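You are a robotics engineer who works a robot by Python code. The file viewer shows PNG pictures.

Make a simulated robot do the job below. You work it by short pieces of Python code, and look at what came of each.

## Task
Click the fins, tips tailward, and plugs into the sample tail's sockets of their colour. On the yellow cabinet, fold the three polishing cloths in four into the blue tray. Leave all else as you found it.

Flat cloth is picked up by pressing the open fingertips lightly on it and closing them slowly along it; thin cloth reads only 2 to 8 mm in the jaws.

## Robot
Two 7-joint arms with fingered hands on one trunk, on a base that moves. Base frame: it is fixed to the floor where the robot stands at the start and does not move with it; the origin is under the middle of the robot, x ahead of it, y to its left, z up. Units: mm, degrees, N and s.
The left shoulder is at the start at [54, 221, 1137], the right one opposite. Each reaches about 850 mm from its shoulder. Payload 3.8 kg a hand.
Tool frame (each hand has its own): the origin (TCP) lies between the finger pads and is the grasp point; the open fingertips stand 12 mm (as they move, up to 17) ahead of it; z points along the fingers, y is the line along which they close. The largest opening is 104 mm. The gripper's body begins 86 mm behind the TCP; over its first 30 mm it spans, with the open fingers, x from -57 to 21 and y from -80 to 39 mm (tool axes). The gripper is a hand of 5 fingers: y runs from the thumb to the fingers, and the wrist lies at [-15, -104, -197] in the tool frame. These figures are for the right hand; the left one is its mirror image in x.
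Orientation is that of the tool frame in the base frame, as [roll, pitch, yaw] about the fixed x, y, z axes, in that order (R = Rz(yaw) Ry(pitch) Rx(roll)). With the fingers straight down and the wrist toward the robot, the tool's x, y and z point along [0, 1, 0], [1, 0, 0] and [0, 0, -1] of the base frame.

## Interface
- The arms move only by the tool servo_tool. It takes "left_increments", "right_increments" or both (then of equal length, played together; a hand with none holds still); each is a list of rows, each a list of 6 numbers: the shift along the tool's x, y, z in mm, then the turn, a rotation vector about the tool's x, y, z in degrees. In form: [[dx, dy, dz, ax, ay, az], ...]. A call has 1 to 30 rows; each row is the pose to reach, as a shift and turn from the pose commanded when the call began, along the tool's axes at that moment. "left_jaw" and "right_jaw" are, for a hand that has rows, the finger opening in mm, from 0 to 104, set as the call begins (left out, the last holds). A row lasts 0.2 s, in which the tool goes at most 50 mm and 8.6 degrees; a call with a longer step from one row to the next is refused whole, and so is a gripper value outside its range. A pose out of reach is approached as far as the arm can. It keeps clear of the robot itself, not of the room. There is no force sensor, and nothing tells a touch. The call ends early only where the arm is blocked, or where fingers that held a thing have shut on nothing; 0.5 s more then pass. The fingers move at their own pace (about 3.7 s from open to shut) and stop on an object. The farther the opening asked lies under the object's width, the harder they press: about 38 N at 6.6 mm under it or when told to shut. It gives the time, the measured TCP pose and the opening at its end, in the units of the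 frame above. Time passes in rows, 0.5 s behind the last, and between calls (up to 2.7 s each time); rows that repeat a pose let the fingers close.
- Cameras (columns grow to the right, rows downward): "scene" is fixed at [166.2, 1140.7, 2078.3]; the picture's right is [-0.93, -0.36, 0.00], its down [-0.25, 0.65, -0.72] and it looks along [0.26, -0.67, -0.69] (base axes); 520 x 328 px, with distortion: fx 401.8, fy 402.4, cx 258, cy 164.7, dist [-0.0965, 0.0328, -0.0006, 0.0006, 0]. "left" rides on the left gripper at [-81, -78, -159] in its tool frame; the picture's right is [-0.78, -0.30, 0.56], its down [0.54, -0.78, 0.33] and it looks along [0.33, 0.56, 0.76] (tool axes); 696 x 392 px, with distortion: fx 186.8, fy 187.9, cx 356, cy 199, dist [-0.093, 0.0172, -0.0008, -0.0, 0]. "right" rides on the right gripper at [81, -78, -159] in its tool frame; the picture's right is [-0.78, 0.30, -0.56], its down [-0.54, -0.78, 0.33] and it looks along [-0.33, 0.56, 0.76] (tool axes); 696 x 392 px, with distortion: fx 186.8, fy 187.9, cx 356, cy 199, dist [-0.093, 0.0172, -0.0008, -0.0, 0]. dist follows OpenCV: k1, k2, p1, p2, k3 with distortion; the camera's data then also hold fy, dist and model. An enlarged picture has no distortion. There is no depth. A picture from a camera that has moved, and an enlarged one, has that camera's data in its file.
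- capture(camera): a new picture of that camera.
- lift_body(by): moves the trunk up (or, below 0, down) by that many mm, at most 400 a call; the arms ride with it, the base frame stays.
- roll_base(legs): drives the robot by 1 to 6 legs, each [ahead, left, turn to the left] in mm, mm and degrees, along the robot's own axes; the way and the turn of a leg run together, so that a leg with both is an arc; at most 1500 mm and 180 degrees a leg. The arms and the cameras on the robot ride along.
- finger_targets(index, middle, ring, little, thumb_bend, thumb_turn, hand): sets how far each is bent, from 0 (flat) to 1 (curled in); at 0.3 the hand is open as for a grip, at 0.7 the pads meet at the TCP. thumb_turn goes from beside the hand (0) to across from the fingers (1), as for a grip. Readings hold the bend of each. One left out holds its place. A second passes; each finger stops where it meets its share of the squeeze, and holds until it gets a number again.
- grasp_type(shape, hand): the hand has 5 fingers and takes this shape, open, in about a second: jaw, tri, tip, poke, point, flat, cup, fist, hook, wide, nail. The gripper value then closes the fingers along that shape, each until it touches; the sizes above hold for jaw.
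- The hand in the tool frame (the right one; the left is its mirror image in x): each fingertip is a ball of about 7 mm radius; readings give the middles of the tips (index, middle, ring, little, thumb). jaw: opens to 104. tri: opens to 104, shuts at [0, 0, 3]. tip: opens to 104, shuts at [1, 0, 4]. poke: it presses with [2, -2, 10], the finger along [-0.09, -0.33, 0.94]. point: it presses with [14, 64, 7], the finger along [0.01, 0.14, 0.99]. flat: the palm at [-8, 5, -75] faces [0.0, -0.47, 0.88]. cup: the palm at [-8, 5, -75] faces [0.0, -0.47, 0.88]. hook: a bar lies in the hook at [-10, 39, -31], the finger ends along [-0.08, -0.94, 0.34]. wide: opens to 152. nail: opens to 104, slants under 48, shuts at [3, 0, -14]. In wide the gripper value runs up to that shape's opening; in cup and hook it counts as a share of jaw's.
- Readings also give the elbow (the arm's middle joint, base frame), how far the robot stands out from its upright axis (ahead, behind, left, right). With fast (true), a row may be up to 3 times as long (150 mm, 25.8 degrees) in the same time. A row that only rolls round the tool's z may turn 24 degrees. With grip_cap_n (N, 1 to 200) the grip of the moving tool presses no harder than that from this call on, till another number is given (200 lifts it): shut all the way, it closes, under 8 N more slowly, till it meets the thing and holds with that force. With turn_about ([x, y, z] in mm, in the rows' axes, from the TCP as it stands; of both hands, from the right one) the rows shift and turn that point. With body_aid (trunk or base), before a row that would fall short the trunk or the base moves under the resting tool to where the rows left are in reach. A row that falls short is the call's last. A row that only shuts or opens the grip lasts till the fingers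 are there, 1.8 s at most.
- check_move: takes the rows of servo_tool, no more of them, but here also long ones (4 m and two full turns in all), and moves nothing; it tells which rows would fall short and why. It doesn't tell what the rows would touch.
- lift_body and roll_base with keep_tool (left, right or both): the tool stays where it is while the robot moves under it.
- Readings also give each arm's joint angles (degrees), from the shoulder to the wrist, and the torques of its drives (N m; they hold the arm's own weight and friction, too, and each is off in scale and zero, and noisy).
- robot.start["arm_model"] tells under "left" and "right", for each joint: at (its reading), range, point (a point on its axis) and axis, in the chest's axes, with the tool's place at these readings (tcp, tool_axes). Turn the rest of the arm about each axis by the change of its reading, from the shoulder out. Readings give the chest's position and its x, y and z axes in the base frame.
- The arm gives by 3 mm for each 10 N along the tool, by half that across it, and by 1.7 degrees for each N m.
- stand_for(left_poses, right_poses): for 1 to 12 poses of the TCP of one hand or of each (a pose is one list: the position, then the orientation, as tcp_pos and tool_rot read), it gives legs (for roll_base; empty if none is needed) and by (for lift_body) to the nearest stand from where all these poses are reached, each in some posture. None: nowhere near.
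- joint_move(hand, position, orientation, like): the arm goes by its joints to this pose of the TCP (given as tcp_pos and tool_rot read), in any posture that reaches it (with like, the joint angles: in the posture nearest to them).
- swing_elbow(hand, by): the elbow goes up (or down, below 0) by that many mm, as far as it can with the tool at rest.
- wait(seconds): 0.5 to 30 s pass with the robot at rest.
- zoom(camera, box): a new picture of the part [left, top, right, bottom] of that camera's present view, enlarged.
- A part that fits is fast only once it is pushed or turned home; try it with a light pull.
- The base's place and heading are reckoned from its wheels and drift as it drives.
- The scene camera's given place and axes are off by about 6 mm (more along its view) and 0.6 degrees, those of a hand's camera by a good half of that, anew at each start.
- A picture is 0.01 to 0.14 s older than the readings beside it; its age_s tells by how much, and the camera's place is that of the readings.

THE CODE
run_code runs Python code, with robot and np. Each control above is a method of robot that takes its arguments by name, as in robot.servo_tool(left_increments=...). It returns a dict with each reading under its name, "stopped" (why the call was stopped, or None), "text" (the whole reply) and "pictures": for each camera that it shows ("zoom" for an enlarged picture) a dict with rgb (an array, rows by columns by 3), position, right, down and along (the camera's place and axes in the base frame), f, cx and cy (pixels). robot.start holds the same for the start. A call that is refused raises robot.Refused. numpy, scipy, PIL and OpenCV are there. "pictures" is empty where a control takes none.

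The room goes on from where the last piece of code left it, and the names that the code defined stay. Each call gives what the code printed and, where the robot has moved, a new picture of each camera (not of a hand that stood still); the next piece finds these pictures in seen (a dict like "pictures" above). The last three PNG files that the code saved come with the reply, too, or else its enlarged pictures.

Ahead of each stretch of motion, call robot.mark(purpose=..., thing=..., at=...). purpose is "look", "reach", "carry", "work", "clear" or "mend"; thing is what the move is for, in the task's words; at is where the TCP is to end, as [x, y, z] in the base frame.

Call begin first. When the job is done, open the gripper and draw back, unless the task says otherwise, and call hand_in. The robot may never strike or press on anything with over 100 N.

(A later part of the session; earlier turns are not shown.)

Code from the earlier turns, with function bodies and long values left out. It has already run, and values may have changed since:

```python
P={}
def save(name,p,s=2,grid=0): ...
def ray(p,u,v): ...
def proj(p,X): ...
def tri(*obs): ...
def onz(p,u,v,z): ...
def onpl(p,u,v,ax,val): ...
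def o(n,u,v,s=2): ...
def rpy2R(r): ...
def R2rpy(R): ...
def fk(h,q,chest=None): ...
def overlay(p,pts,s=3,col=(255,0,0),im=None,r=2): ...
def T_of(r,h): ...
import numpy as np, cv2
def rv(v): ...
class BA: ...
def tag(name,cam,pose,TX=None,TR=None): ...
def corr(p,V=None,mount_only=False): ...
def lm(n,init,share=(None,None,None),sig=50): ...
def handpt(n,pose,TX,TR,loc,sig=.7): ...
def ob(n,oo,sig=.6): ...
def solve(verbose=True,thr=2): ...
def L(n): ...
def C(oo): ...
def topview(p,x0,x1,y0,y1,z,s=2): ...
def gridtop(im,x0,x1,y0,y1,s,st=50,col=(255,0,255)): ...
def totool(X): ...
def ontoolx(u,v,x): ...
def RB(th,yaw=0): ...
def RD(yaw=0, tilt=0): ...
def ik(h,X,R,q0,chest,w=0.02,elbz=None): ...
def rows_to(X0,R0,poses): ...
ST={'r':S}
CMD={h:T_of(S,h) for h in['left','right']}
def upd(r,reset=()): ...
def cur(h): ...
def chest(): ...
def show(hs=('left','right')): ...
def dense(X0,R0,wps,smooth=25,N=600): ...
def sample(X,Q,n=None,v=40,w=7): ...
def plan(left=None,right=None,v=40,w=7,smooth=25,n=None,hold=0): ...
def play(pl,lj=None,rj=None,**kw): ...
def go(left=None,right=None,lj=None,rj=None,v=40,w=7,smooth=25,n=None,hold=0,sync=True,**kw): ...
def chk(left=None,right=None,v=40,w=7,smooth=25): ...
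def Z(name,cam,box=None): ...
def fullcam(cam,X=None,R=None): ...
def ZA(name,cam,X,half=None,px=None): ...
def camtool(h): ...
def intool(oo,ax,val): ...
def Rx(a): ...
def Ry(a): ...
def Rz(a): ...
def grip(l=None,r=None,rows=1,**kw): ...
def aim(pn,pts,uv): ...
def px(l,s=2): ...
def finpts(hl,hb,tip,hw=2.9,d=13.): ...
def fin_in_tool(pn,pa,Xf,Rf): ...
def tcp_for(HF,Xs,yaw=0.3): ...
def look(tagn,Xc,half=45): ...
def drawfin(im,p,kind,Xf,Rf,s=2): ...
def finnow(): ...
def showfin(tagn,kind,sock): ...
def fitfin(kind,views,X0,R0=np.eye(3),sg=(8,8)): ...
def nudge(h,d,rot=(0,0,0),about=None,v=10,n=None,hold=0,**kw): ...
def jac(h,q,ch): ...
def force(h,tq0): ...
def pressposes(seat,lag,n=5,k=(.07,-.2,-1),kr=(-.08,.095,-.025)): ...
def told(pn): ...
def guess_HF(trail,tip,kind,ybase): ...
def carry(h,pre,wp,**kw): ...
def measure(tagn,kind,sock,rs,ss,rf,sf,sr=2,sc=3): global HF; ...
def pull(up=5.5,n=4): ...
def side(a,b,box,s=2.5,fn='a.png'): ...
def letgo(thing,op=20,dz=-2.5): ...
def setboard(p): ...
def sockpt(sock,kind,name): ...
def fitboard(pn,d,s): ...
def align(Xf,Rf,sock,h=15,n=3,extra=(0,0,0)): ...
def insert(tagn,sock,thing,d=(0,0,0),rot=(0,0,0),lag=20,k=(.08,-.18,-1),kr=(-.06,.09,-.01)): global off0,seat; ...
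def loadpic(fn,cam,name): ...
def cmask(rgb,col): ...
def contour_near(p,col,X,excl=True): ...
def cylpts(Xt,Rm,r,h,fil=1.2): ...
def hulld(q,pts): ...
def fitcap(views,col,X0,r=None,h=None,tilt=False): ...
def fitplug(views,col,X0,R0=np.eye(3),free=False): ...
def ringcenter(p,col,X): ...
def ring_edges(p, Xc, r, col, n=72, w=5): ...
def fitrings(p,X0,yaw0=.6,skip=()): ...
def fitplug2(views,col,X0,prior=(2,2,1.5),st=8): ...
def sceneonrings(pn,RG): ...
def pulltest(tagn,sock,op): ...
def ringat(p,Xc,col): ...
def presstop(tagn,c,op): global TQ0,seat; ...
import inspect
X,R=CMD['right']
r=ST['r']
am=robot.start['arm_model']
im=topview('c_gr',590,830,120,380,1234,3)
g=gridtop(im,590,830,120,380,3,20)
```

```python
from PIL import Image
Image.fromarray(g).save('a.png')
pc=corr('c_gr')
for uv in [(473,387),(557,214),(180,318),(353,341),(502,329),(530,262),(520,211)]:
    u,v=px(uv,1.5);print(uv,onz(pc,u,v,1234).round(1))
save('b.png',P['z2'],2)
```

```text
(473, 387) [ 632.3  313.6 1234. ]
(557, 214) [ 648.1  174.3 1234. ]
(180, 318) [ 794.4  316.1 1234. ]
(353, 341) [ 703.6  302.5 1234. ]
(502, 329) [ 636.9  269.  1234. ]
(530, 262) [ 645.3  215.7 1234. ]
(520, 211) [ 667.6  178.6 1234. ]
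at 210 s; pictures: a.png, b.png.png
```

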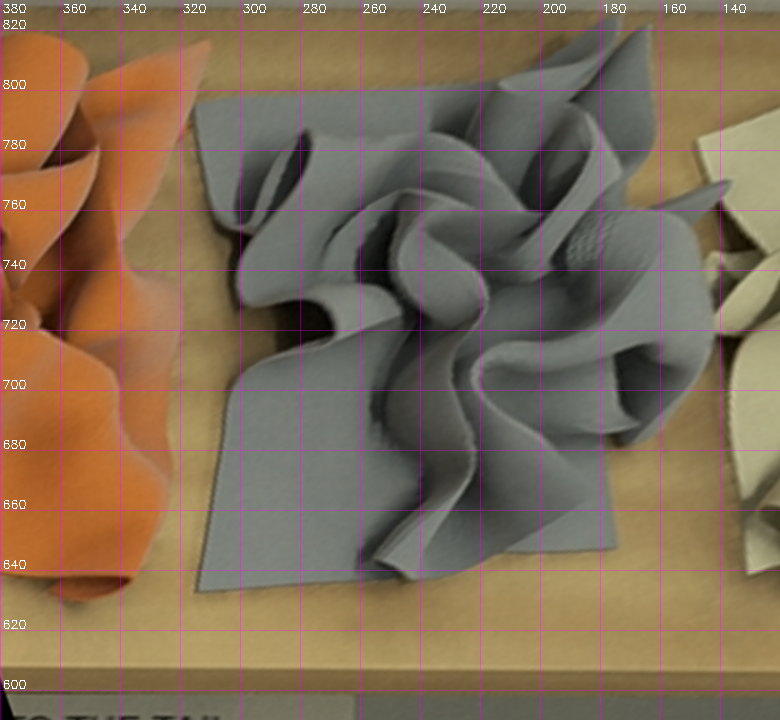

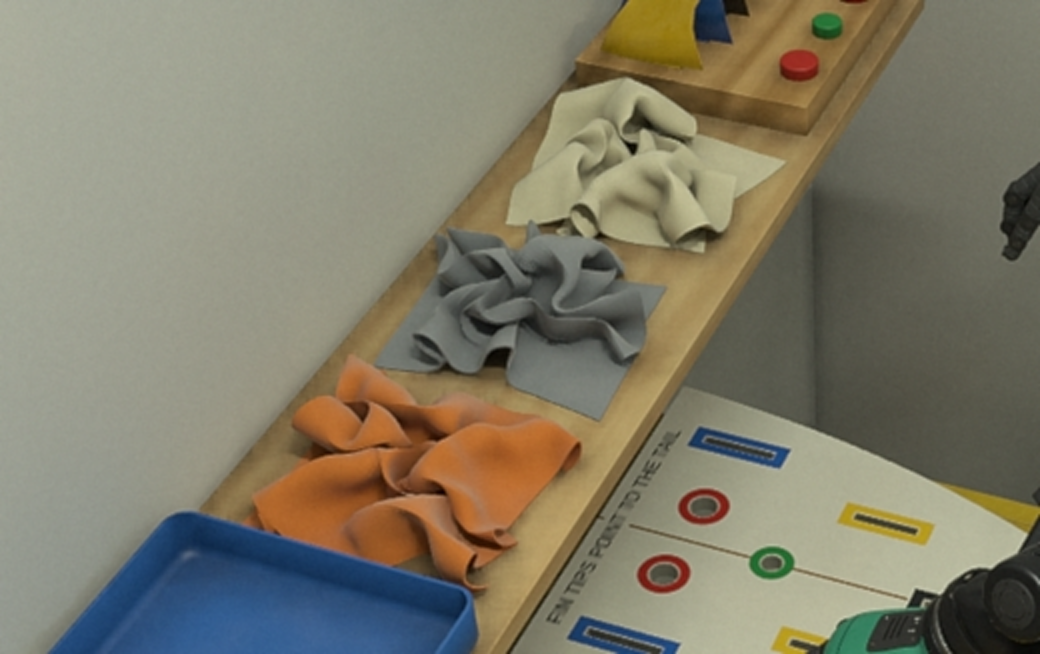

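```python
A=lambda *a: np.array(a,float)
Lw=[(A(500,460,1150),RD(-15)),(A(525,390,1300),RD(-35)),(A(640,305,1300),RD(-46))]
Rw=[(A(520,150,1170),RD(15)),(A(530,130,1295),RD(35)),(A(615,125,1320),RD(50))]
print(chk(left=Lw,right=Rw))
print(chk(left=Lw+[(A(651,294,1245),RD(-46))]))
print(chk(right=Rw+[(A(665,196,1245),RD(50))]))
print(chest())
```

```text
14 rows: every row is in reach
None
15 rows: every row is in reach
None
12 rows: every row is in reach
None
(array([  26.1,  291.8, 1295.1]), array([[ 1.  , -0.  ,  0.02],
       [ 0.  ,  1.  ,  0.  ],
       [-0.02,  0.  ,  1.  ]]))
at 210 s; pictures: scene
```

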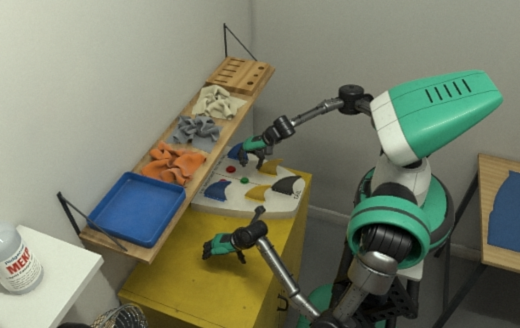

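```python
robot.mark(purpose='reach',thing='grey polishing cloth',at=[651,294,1246])
upd(robot.grasp_type(shape='tri',hand='left'))
go(left=Lw,right=Rw,lj=30,rj=30,v=45)
show(['left','right'])
print(ST['r']['left_fingertips'],ST['r']['right_fingertips'])
ZA('g1l','left',A(650,290,1234),70);ZA('g1r','right',A(660,230,1234),110)
save('a.png',P['g1l'],1.5);save('b.png',P['g1r'],1.5)
```

```text
t 214.0 stopped None base [49.5, 291.1, -0.1] chest [26.1, 291.8, 1294.3] [0.9997, 0.0009, -0.0237]
left [639.5, 305.1, 1300.5] [180.0, 0.2, 44.0] open 27.9 tri q [89.7, 10.0, -43.7, 61.0, 65.3, -91.1, -4.4] elb [356.9, 543.8, 1307.0] 
   cmd-meas [ 0.5 -0.1 -0.5] [ 0.1 -0.1  0. ] tq [16.97, 0.78, 4.86, 2.89, 0.02, 0.7, 0.09]
right [614.5, 126.4, 1320.6] [-179.9, 0.2, 140.3] open 29.1 tri q [96.2, 36.1, -56.3, 70.0, 90.9, -90.0, -14.9] elb [314.9, -81.1, 1330.9] 
   cmd-meas [ 0.5 -1.4 -0.6] [ 0.2  0.1 -0.3] tq [21.65, -0.12, 6.92, 1.33, 0.4, 0.62, 0.0]
[[-9.4, 21.8, 4.4], [8.8, 21.2, 4.3], [24.7, -6.7, -54.7], [36.1, -7.7, -62.5], [0.1, -21.4, 2.8]] [[8.6, 21.5, 4.0], [-9.0, 21.6, 4.4], [-25.3, -6.7, -56.7], [-36.1, -8.2, -61.9], [-0.2, -22.7, 3.0]]
at 214 s; pictures: scene, right, left, a.png.png, b.png.png
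```

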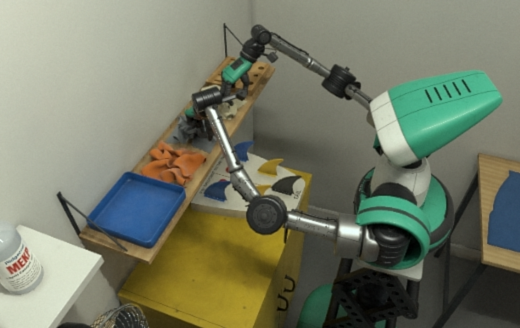

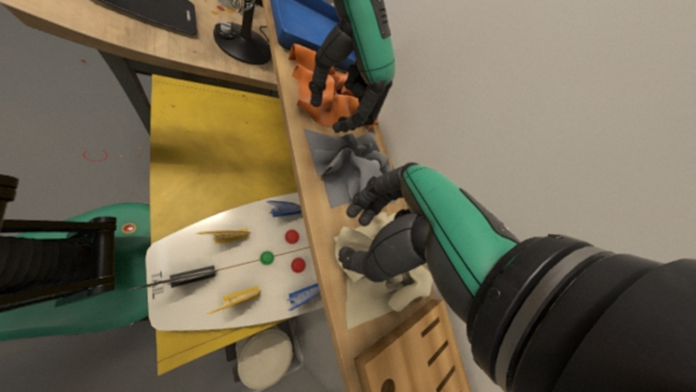

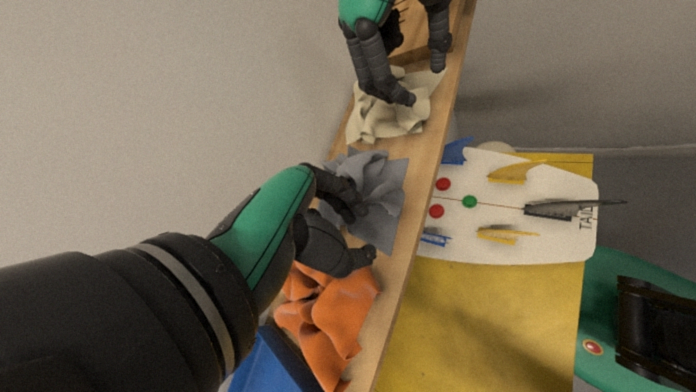

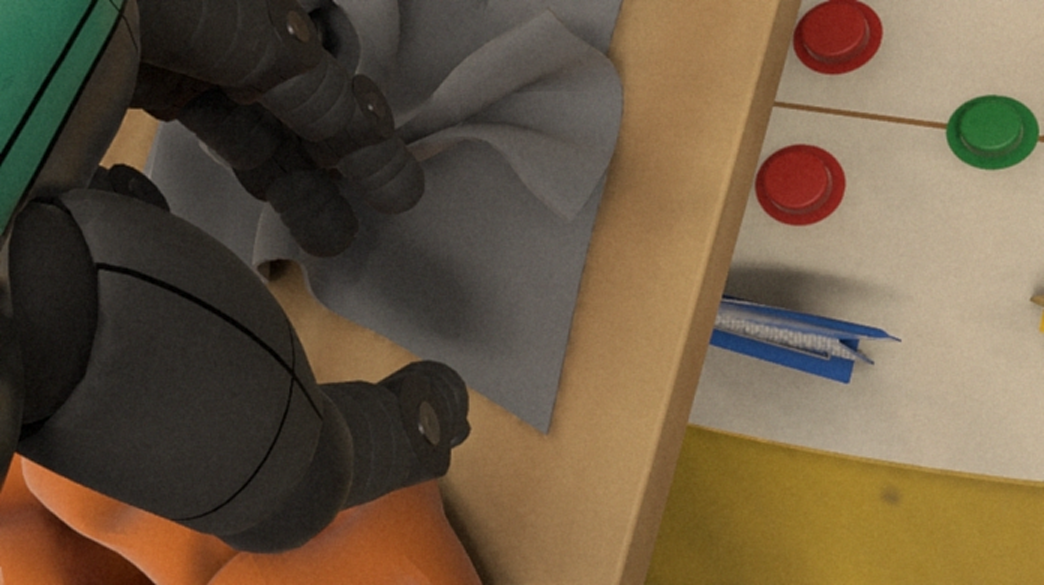

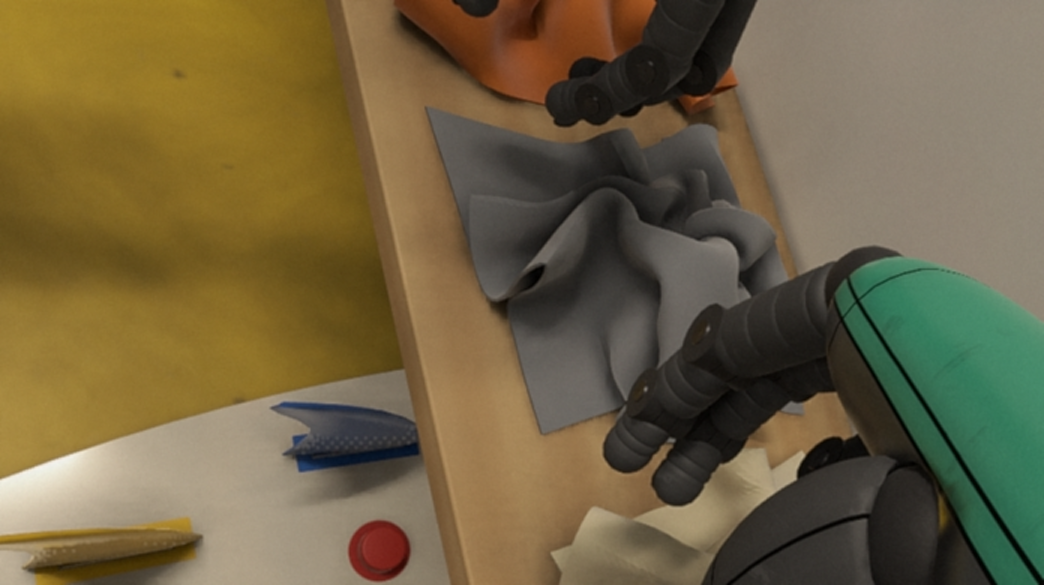

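```python
pl=told('g1l');pr=told('g1r')
print('L corner', onz(pl,*px((547,434),1.5),1235).round(1), onz(pr,*px((426,107),1.5),1235).round(1), tri((pl,*px((547,434),1.5)),(pr,*px((426,107),1.5))))
print('R corner', onz(pr,*px((541,434),1.5),1235).round(1))
for uv in [(511,320),(620,408)]: print(onz(pr,*px(uv,1.5),1235).round(1))
for uv in [(598,215),(325,305)]: print(onz(pl,*px(uv,1.5),1235).round(1))
print('fold tip', tri((pl,*px((568,221),1.5)),(pr,*px((470,197),1.5))))
```

```text
L corner [ 628.3  320.8 1235. ] [ 631.2  313.9 1235. ] (array([ 634.4,  321.3, 1225.4]), [1.6, 1.6])
R corner [ 645.9  174.4 1235. ]
[ 645.3  220.8 1235. ]
[ 684.7  180.7 1235. ]
[ 631.8  268.2 1235. ]
[ 701.7  310.4 1235. ]
fold tip (array([ 638. ,  271.8, 1238.3]), [0.7, 0.7])
at 214 s; pictures: none, as the robot has not moved
```

```python
Rl=RD(-47); cL=A(630,319.5,0); XL=cL+30*Rl[:,1]
def at(X,z): return A(X[0],X[1],z)
go(left=[(at(XL,1268),Rl),(at(XL,1252),Rl)],v=20,smooth=10)
tq0=np.array(ST['r']['left_joint torques'])
for z in [1248,1246,1244.5,1243]:
    play({'left':[(at(XL,z),Rl)]})
    f=force('left',tq0);print(z,cur('left')[0].round(1),np.round(f,1))
    if abs(np.ravel(f)[2])>2.5: break
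ZA('g2l','left',at(XL,1240),50);ZA('g2r','right',at(XL,1240),50)
save('a.png',P['g2l'],1.5);save('b.png',P['g2r'],1.5)
```

```text
1248 [ 651.4  298.1 1247.7] [ 1.2  0.2 -0.8 -0.   0.2 -0.2]
1246 [ 651.1  297.3 1246.6] [-0.4 -0.4  0.9  0.2 -0.1  0.1]
1244.5 [ 650.8  297.4 1246.2] [-0.4  1.3  3.1 -0.2 -0.1  0. ]
at 217 s; pictures: scene, left, a.png.png, b.png.png
```

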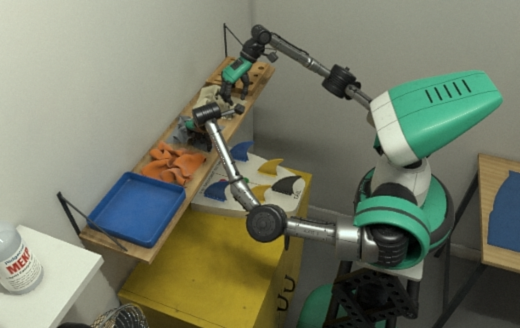

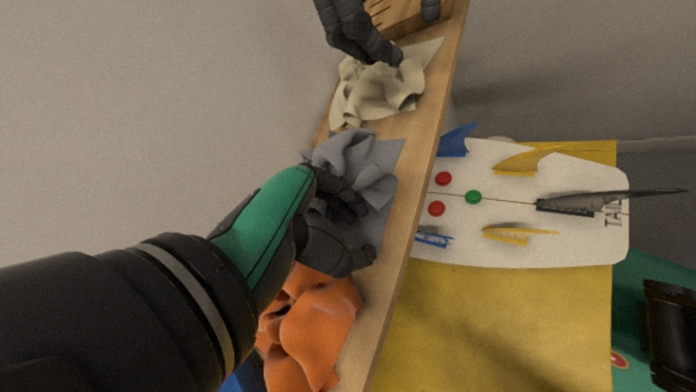

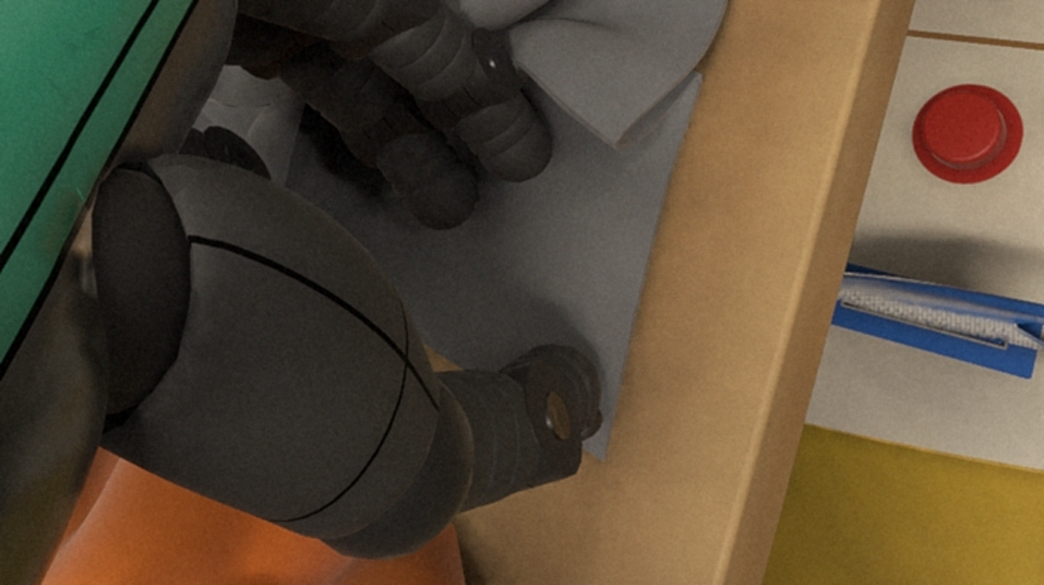

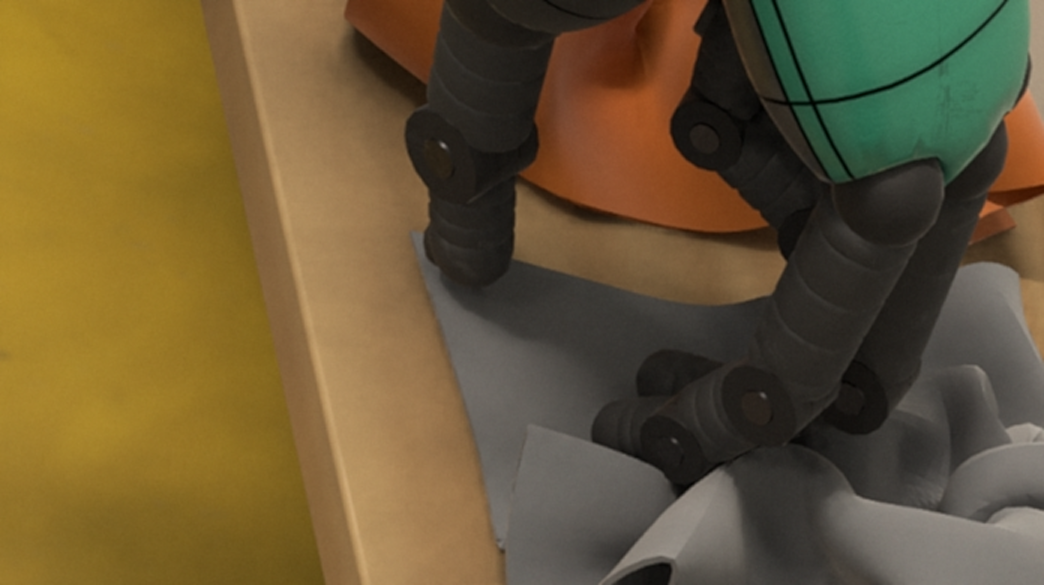

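```python
Rl=RD(-47,2)
play({'left':[(at(XL,1244.0),Rl)]})
play({'left':[(at(XL,1244.0),Rl)]*2},lj=0,grip_cap_n=25)
show(['left']);print(ST['r']['left_fingertips'],np.round(force('left',tq0),1))
ZA('g2l','left',at(XL,1240),50);ZA('g2r','right',at(XL,1240),50)
save('a.png',P['g2l'],1.5);save('b.png',P['g2r'],1.5)
```

```text
t 220.3 stopped None base [49.5, 291.1, -0.1] chest [26.0, 291.7, 1294.4] [0.9997, 0.0009, -0.0236]
left [650.1, 297.6, 1244.7] [178.2, -0.2, 42.8] open 0.0 tri q [82.2, 11.6, -44.4, 65.5, 63.3, -85.3, -5.7] elb [356.1, 552.0, 1268.1] 
   cmd-meas [ 0.4 -0.  -0.7] [-0.3  0.   0.2] tq [15.82, 0.39, 4.57, 2.71, -0.03, 0.51, 0.01]
[[-9.9, -0.1, 2.9], [10.1, -9.0, -0.5], [23.6, -7.2, -62.1], [36.8, -6.9, -67.5], [-1.0, 3.3, -0.1]] [ 0.4  0.3  2.1  0.   0.1 -0.1]
at 222 s; pictures: scene, left, a.png.png, b.png.png
```

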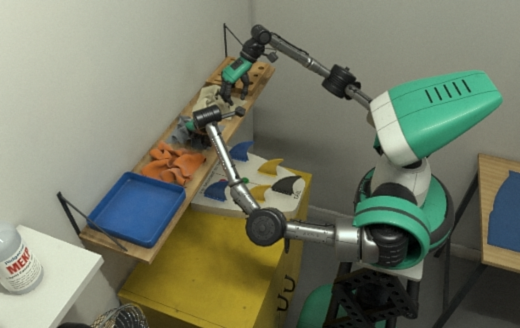

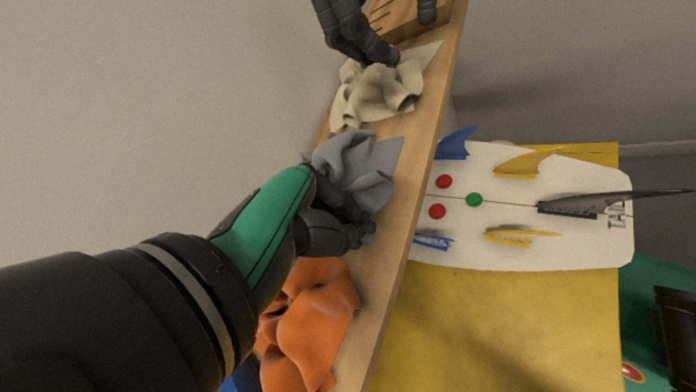

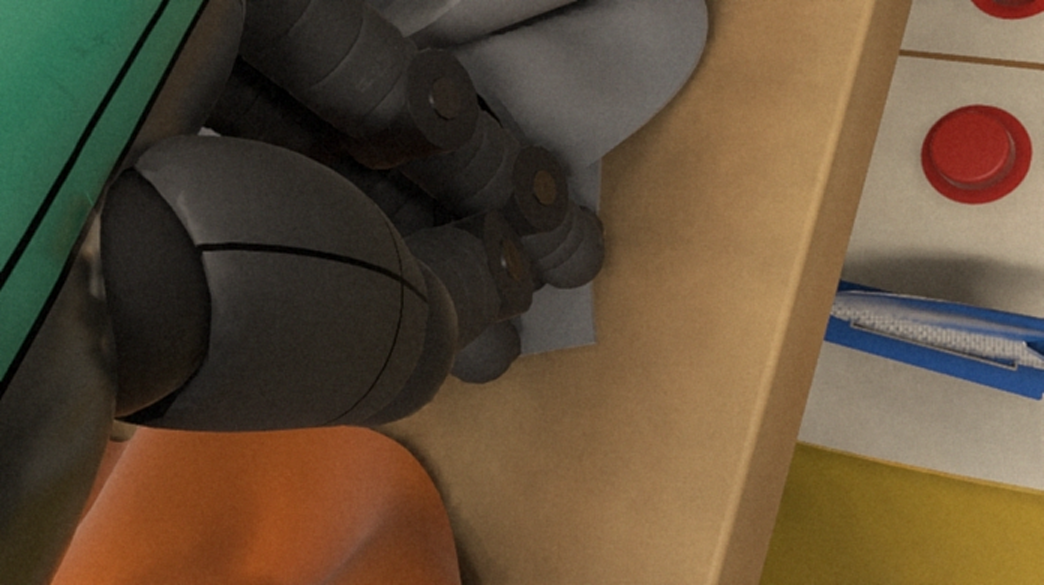

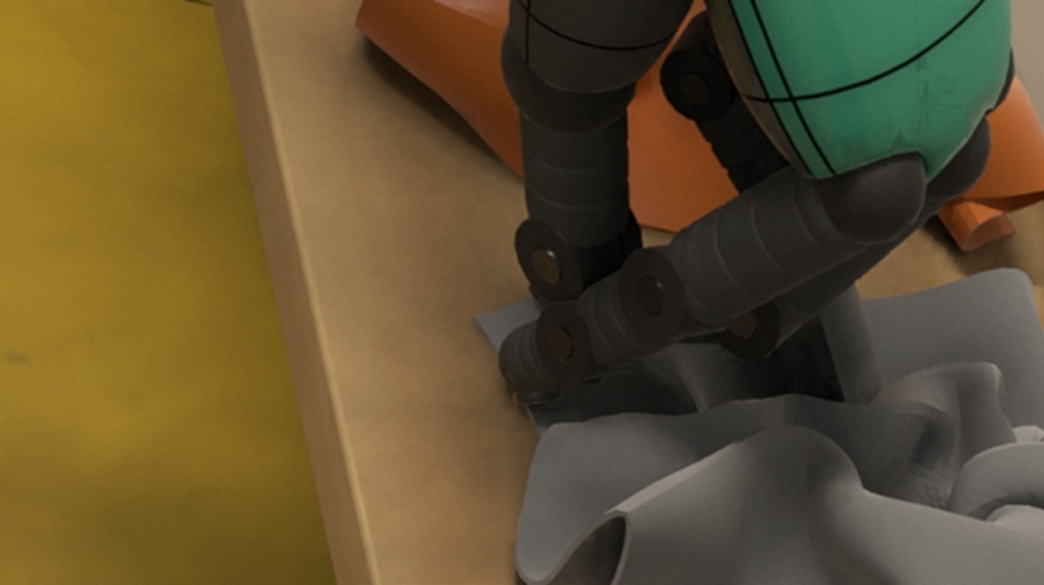

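```python
print('corner now',onz(told('g2l'),*px((596,344),1.5),1234).round(1),onz(told('g2r'),*px((474,318),1.5),1234).round(1))
ZA('g3r','right',at(XL,1240),28);ZA('g3s','scene',at(XL,1240),60)
save('a.png',P['g3r'],1.5);save('b.png',P['g3s'],2)
```

```text
corner now [ 636.1  303.  1234. ] [ 638.9  296.2 1234. ]
at 224 s; pictures: a.png.png, b.png.png
```

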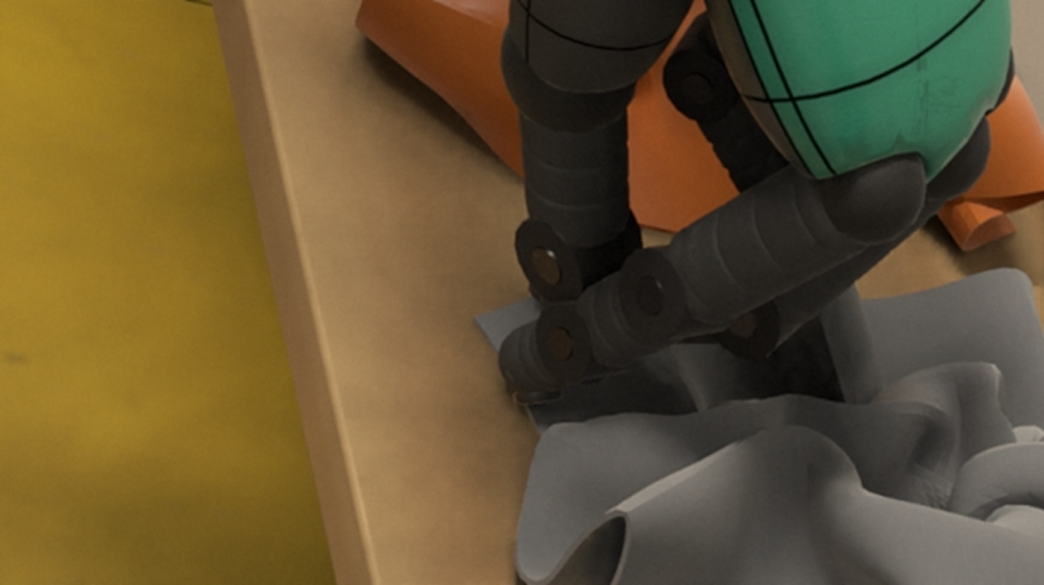

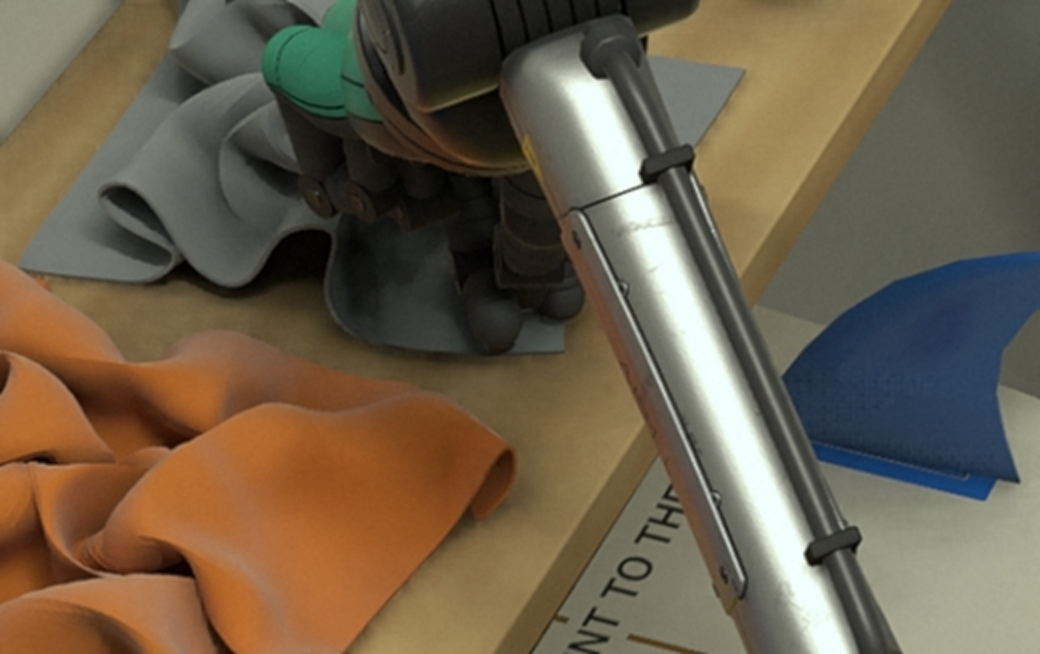

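```python
robot.mark(purpose='carry',thing='grey polishing cloth',at=[650,298,1262])
play({'left':[(at(XL,1252),Rl),(at(XL,1262),Rl)]})
print(ST['r']['left_fingertips'],ST['r']['left_opening'],ST['r']['left_bend'])
ZA('g3r','right',at(XL,1240),50);ZA('g3s','scene',at(XL,1240),60);ZA('g3l','left',at(XL,1240),50)
save('a.png',P['g3r'],1.5);save('b.png',P['g3s'],2);save('c.png',P['g3l'],1.5)
```

```text
[[-10.8, 3.5, 4.9], [9.9, -7.1, -1.7], [25.6, -6.0, -61.1], [36.1, -7.3, -67.2], [-1.4, 1.7, 0.7]] 0.0 [0.67, 0.74, 0.99, 1.0, 0.7, 1.0]
at 226 s; pictures: scene, left, a.png.png, b.png.png, c.png.png
```

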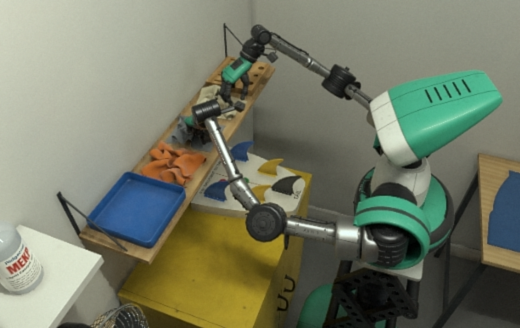

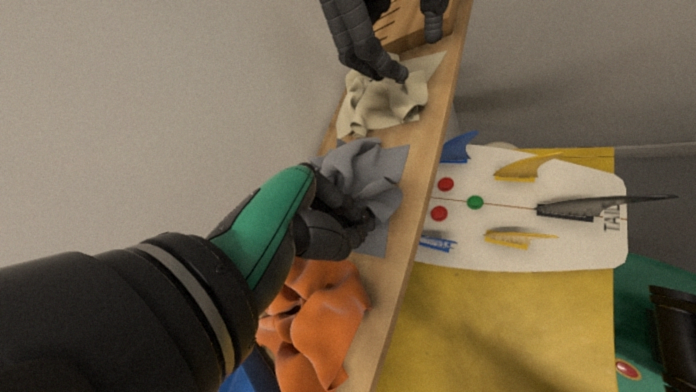

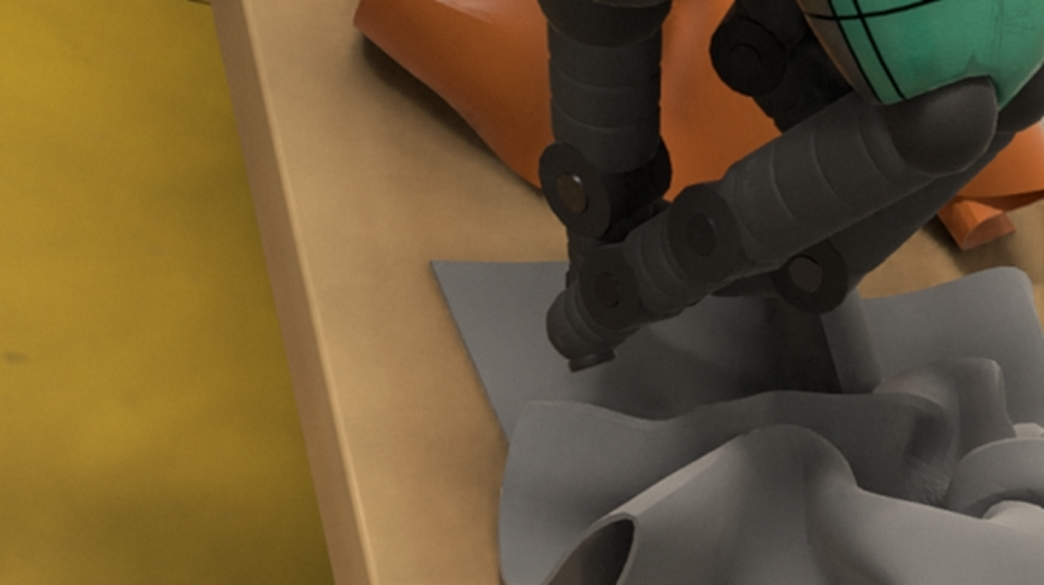

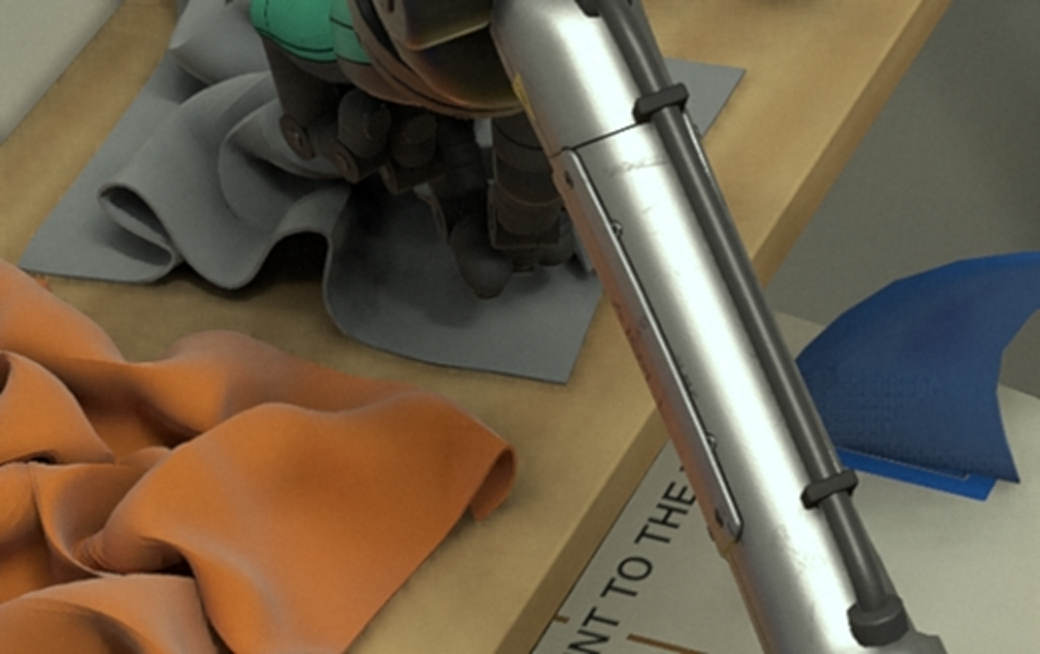

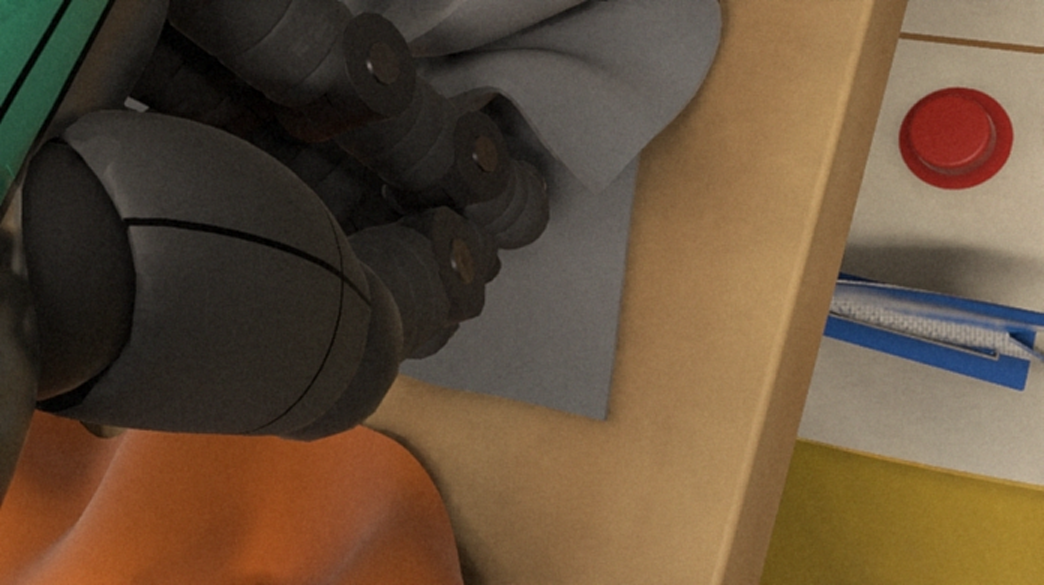

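```python
pl=told('g3l');pr=told('g3r')
for uv in [(607,420),(400,374),(634,180)]: print('L',onz(pl,*px(uv,1.5),1234).round(1))
for uv in [(431,262),(560,261),(508,442),(830,310)]: print('R',onz(pr,*px(uv,1.5),1234).round(1))
ps=corr('g3s')
for uv in [(568,383),(370,345),(335,320),(600,290)]: print('S',onz(ps,*px(uv,2),1233).round(1))
```

```text
L [ 630.   314.2 1234. ]
L [ 674.2  320.1 1234. ]
L [ 638.   273.4 1234. ]
R [ 632.8  307.6 1234. ]
R [ 661.8  312.3 1234. ]
R [ 639.8  268.7 1234. ]
R [ 730.9  309.7 1234. ]
S [ 633.5  307.4 1233. ]
S [ 690.4  311.4 1233. ]
S [ 704.   305.3 1233. ]
S [ 641.3  269.9 1233. ]
at 226 s; pictures: none, as the robot has not moved
```

```python
robot.mark(purpose='mend',thing='grey polishing cloth',at=[674,295,1246])
Rl=RD(-10,0);XL=A(674,295,0)
go(left=[(A(658,297,1275),RD(-30,1)),(at(XL,1272),Rl),(at(XL,1254),Rl)],lj=52,v=12,smooth=8)
show(['left']);print(ST['r']['left_fingertips'],ST['r']['left_bend'])
tq0=np.array(ST['r']['left_joint torques'])
ZA('g3r','right',at(XL,1245),60);ZA('g3l','left',at(XL,1240),60)
save('a.png',P['g3r'],1.5);save('c.png',P['g3l'],1.5)
```

```text
t 228.1 stopped None base [49.5, 291.1, -0.1] chest [26.4, 291.4, 1294.3] [0.9997, 0.0009, -0.0238]
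left [674.5, 295.0, 1253.5] [179.9, 0.0, 80.2] open 52.4 tri q [88.3, 6.7, -52.7, 61.7, 45.6, -89.5, 32.1] elb [359.0, 524.1, 1296.0] 
   cmd-meas [-0.5  0.   0.5] [ 0.   0.1 -0.2] tq [17.52, 0.83, 5.0, 2.63, -0.6, 0.58, 0.02]
[[-10.0, 32.8, 4.4], [9.3, 33.5, 3.9], [25.0, -6.8, -55.6], [36.2, -7.8, -61.6], [-0.3, -34.0, 2.8]] [0.5, 0.5, 0.95, 0.96, 0.5, 1.0]
at 228 s; pictures: scene, left, a.png.png, c.png.png
```

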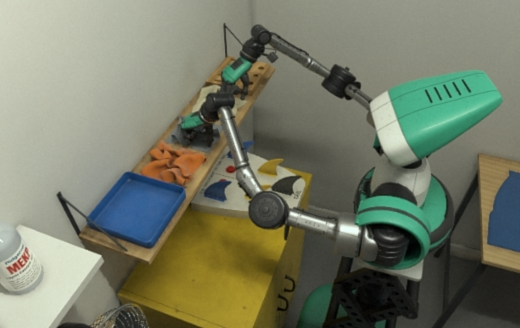

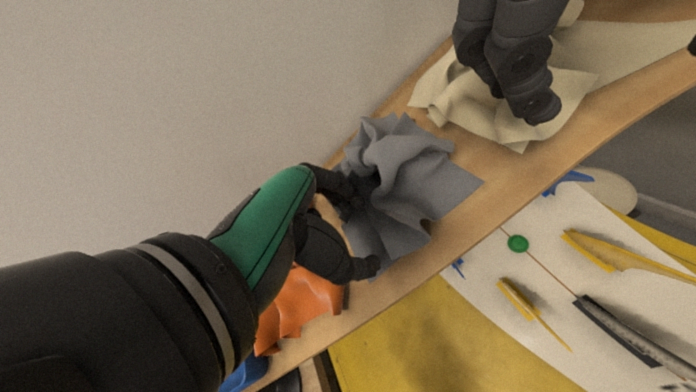

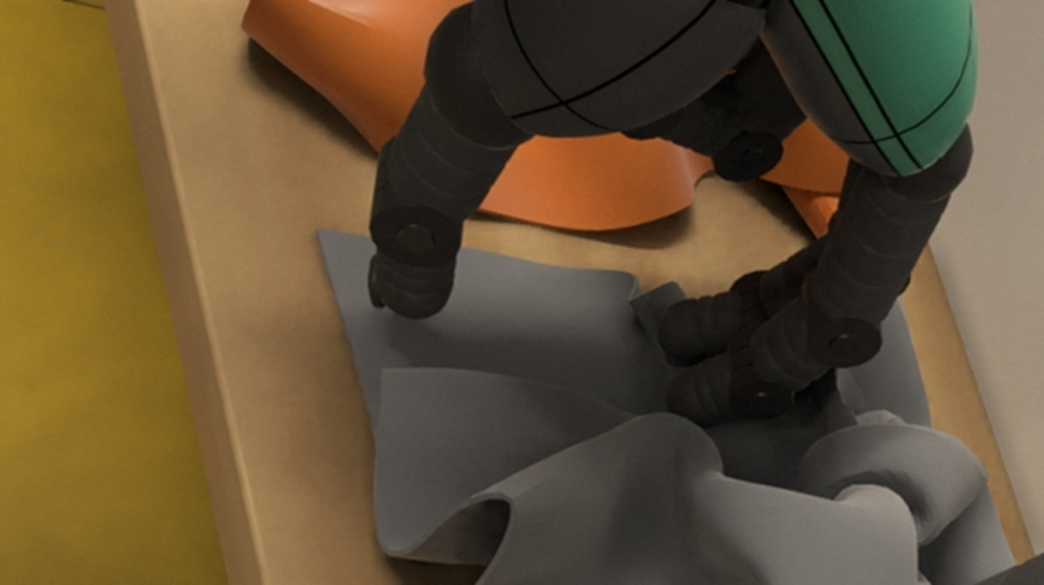

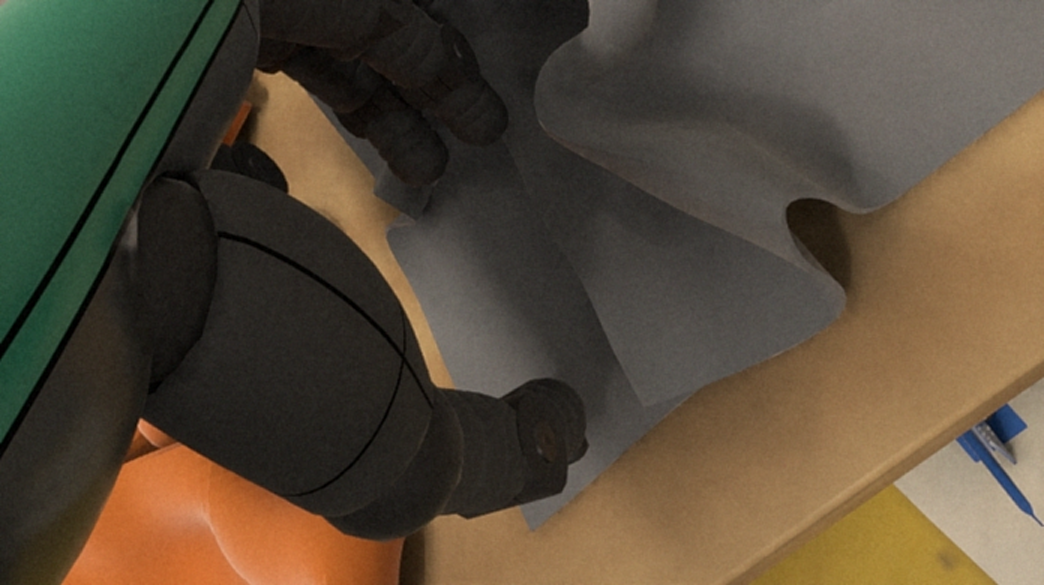

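```python
Rl=RD(-10,1)
for z in [1248,1245,1243,1241.5]:
    play({'left':[(at(XL,z),Rl)]})
    f=force('left',tq0);print(z,cur('left')[0].round(1),np.round(f,1),ST['r']['left_fingertips'])
    if np.ravel(f)[2]>4.5: break
zp=z
play({'left':[(at(XL,zp),Rl)]*2},lj=25,grip_cap_n=7)
show(['left']);print(ST['r']['left_fingertips'],np.round(force('left',tq0),1))
ZA('g3r','right',at(XL,1245),60);ZA('g3l','left',at(XL,1240),60)
save('a.png',P['g3r'],1.5);save('c.png',P['g3l'],1.5)
```

```text
1248 [ 673.8  295.1 1248.4] [ 0.7  0.3 -0.4 -0.   0.1 -0.1] [[-10.0, 32.8, 4.4], [9.3, 33.5, 3.9], [25.0, -6.8, -55.6], [36.2, -7.8, -61.6], [-0.3, -34.0, 2.8]]
1245 [ 673.8  294.9 1246.7] [-1.   1.4  2.3 -0.2 -0.1 -0.1] [[-10.0, 32.8, 4.4], [9.3, 33.5, 3.9], [25.0, -6.8, -55.6], [36.2, -7.8, -61.6], [-0.3, -34.0, 2.8]]
1243 [ 673.7  294.7 1246.5] [ 0.   1.   5.9  0.1  0.  -0.1] [[-10.0, 32.8, 4.4], [9.3, 33.5, 3.9], [25.0, -6.8, -55.6], [36.2, -7.8, -61.6], [-0.3, -34.0, 2.8]]
t 231.2 stopped None base [49.5, 291.1, -0.1] chest [26.1, 291.6, 1294.5] [0.9997, 0.0008, -0.0235]
left [674.3, 294.6, 1246.0] [178.5, 0.3, 80.2] open 20.1 tri q [86.4, 8.0, -52.9, 64.8, 44.7, -88.3, 33.4] elb [359.1, 530.1, 1286.1] 
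   cmd-meas [-0.3  0.4 -3. ] [ 0.4  0.4 -0.2] tq [14.33, 0.32, 3.86, 2.14, -0.14, 0.05, 0.06]
[[-7.9, 14.4, 2.6], [9.6, 15.0, 2.7], [24.7, -7.0, -61.5], [35.0, -8.3, -67.1], [-0.9, -13.5, 2.4]] [ 1.4  0.4  4.5  0.1  0.  -0.1]
at 232 s; pictures: scene, left, a.png.png, c.png.png
```

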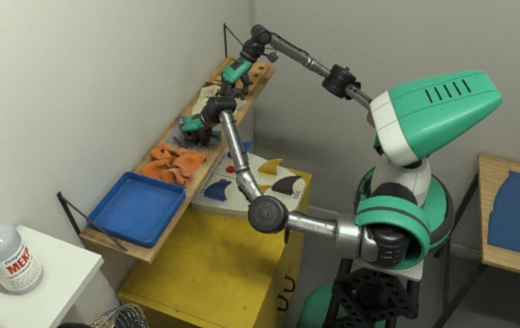

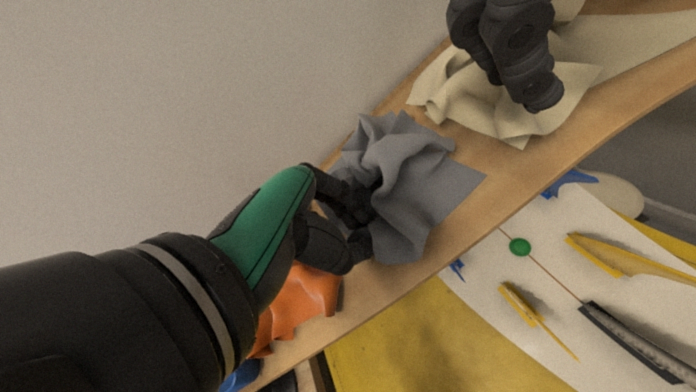

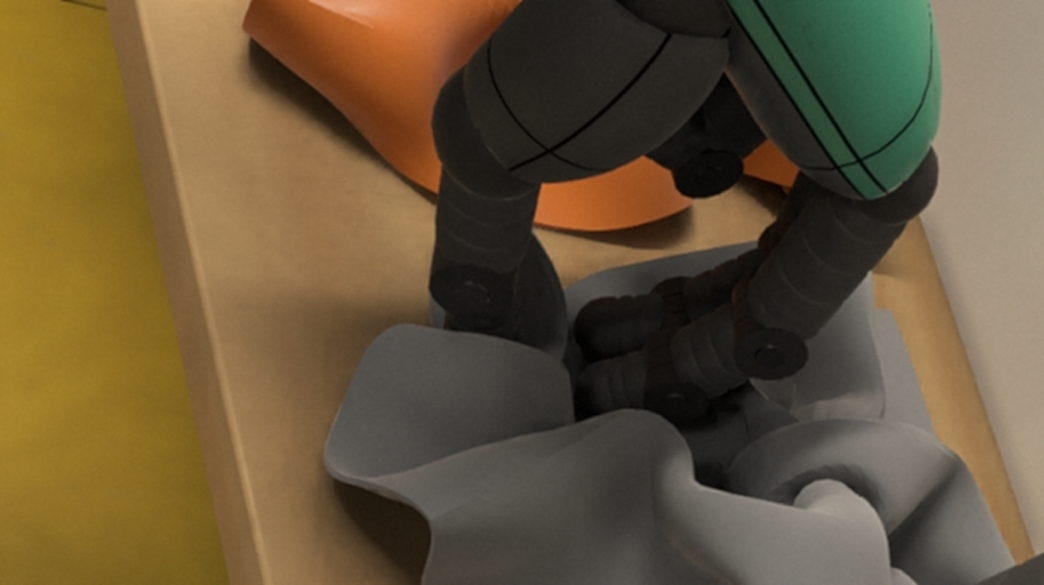

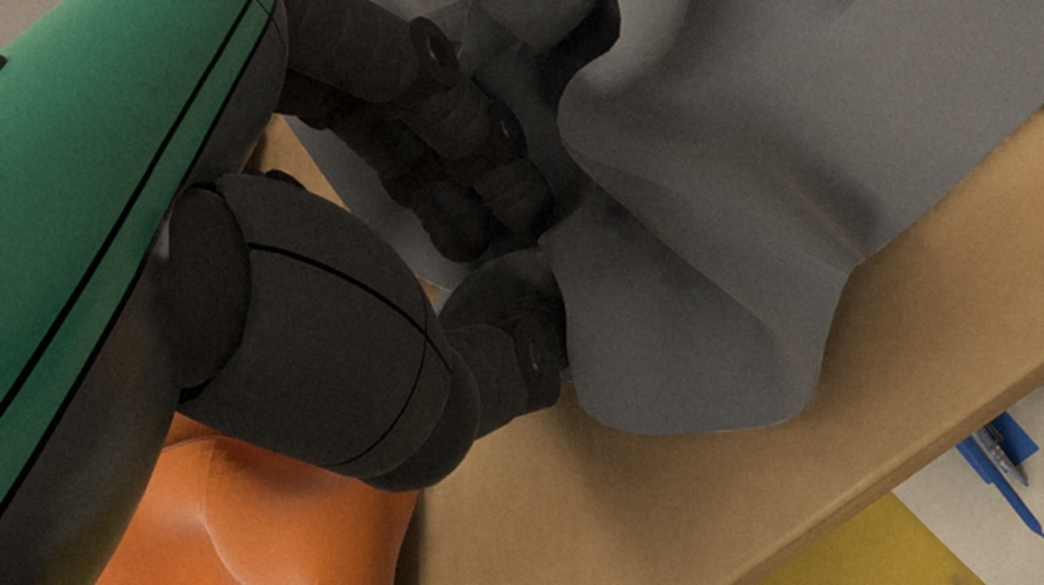

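```python
play({'left':[(at(XL,1244),Rl)]*2},lj=0,grip_cap_n=15)
print(ST['r']['left_opening'],ST['r']['left_fingertips'],np.round(force('left',tq0),1))
robot.mark(purpose='carry',thing='grey polishing cloth',at=[660,315,1275])
go(left=[(at(XL,1256),Rl),(A(660,315,1275),RD(-15))],v=10,smooth=8)
print(ST['r']['left_opening'],ST['r']['left_fingertips'])
ZA('g3r','right',A(660,260,1250),110);ZA('g3l','left',A(660,300,1260),70);ZA('g3s','scene',A(660,290,1260),80)
save('a.png',P['g3r'],1.5);save('c.png',P['g3l'],1.5);save('b.png',P['g3s'],2)
```

```text
8.8 [[-8.4, 6.4, 2.9], [8.8, 8.1, 1.1], [25.0, -4.7, -64.4], [36.5, -6.2, -70.0], [-0.4, -5.0, -0.5]] [-0.9  0.6  1.7  0.  -0.5  0.1]
3.6 [[-8.9, 6.4, 4.2], [10.3, 7.1, 2.7], [26.0, -4.7, -65.9], [36.6, -5.4, -69.6], [0.0, -5.3, 0.6]]
at 234 s; pictures: scene, left, a.png.png, c.png.png, b.png.png
```

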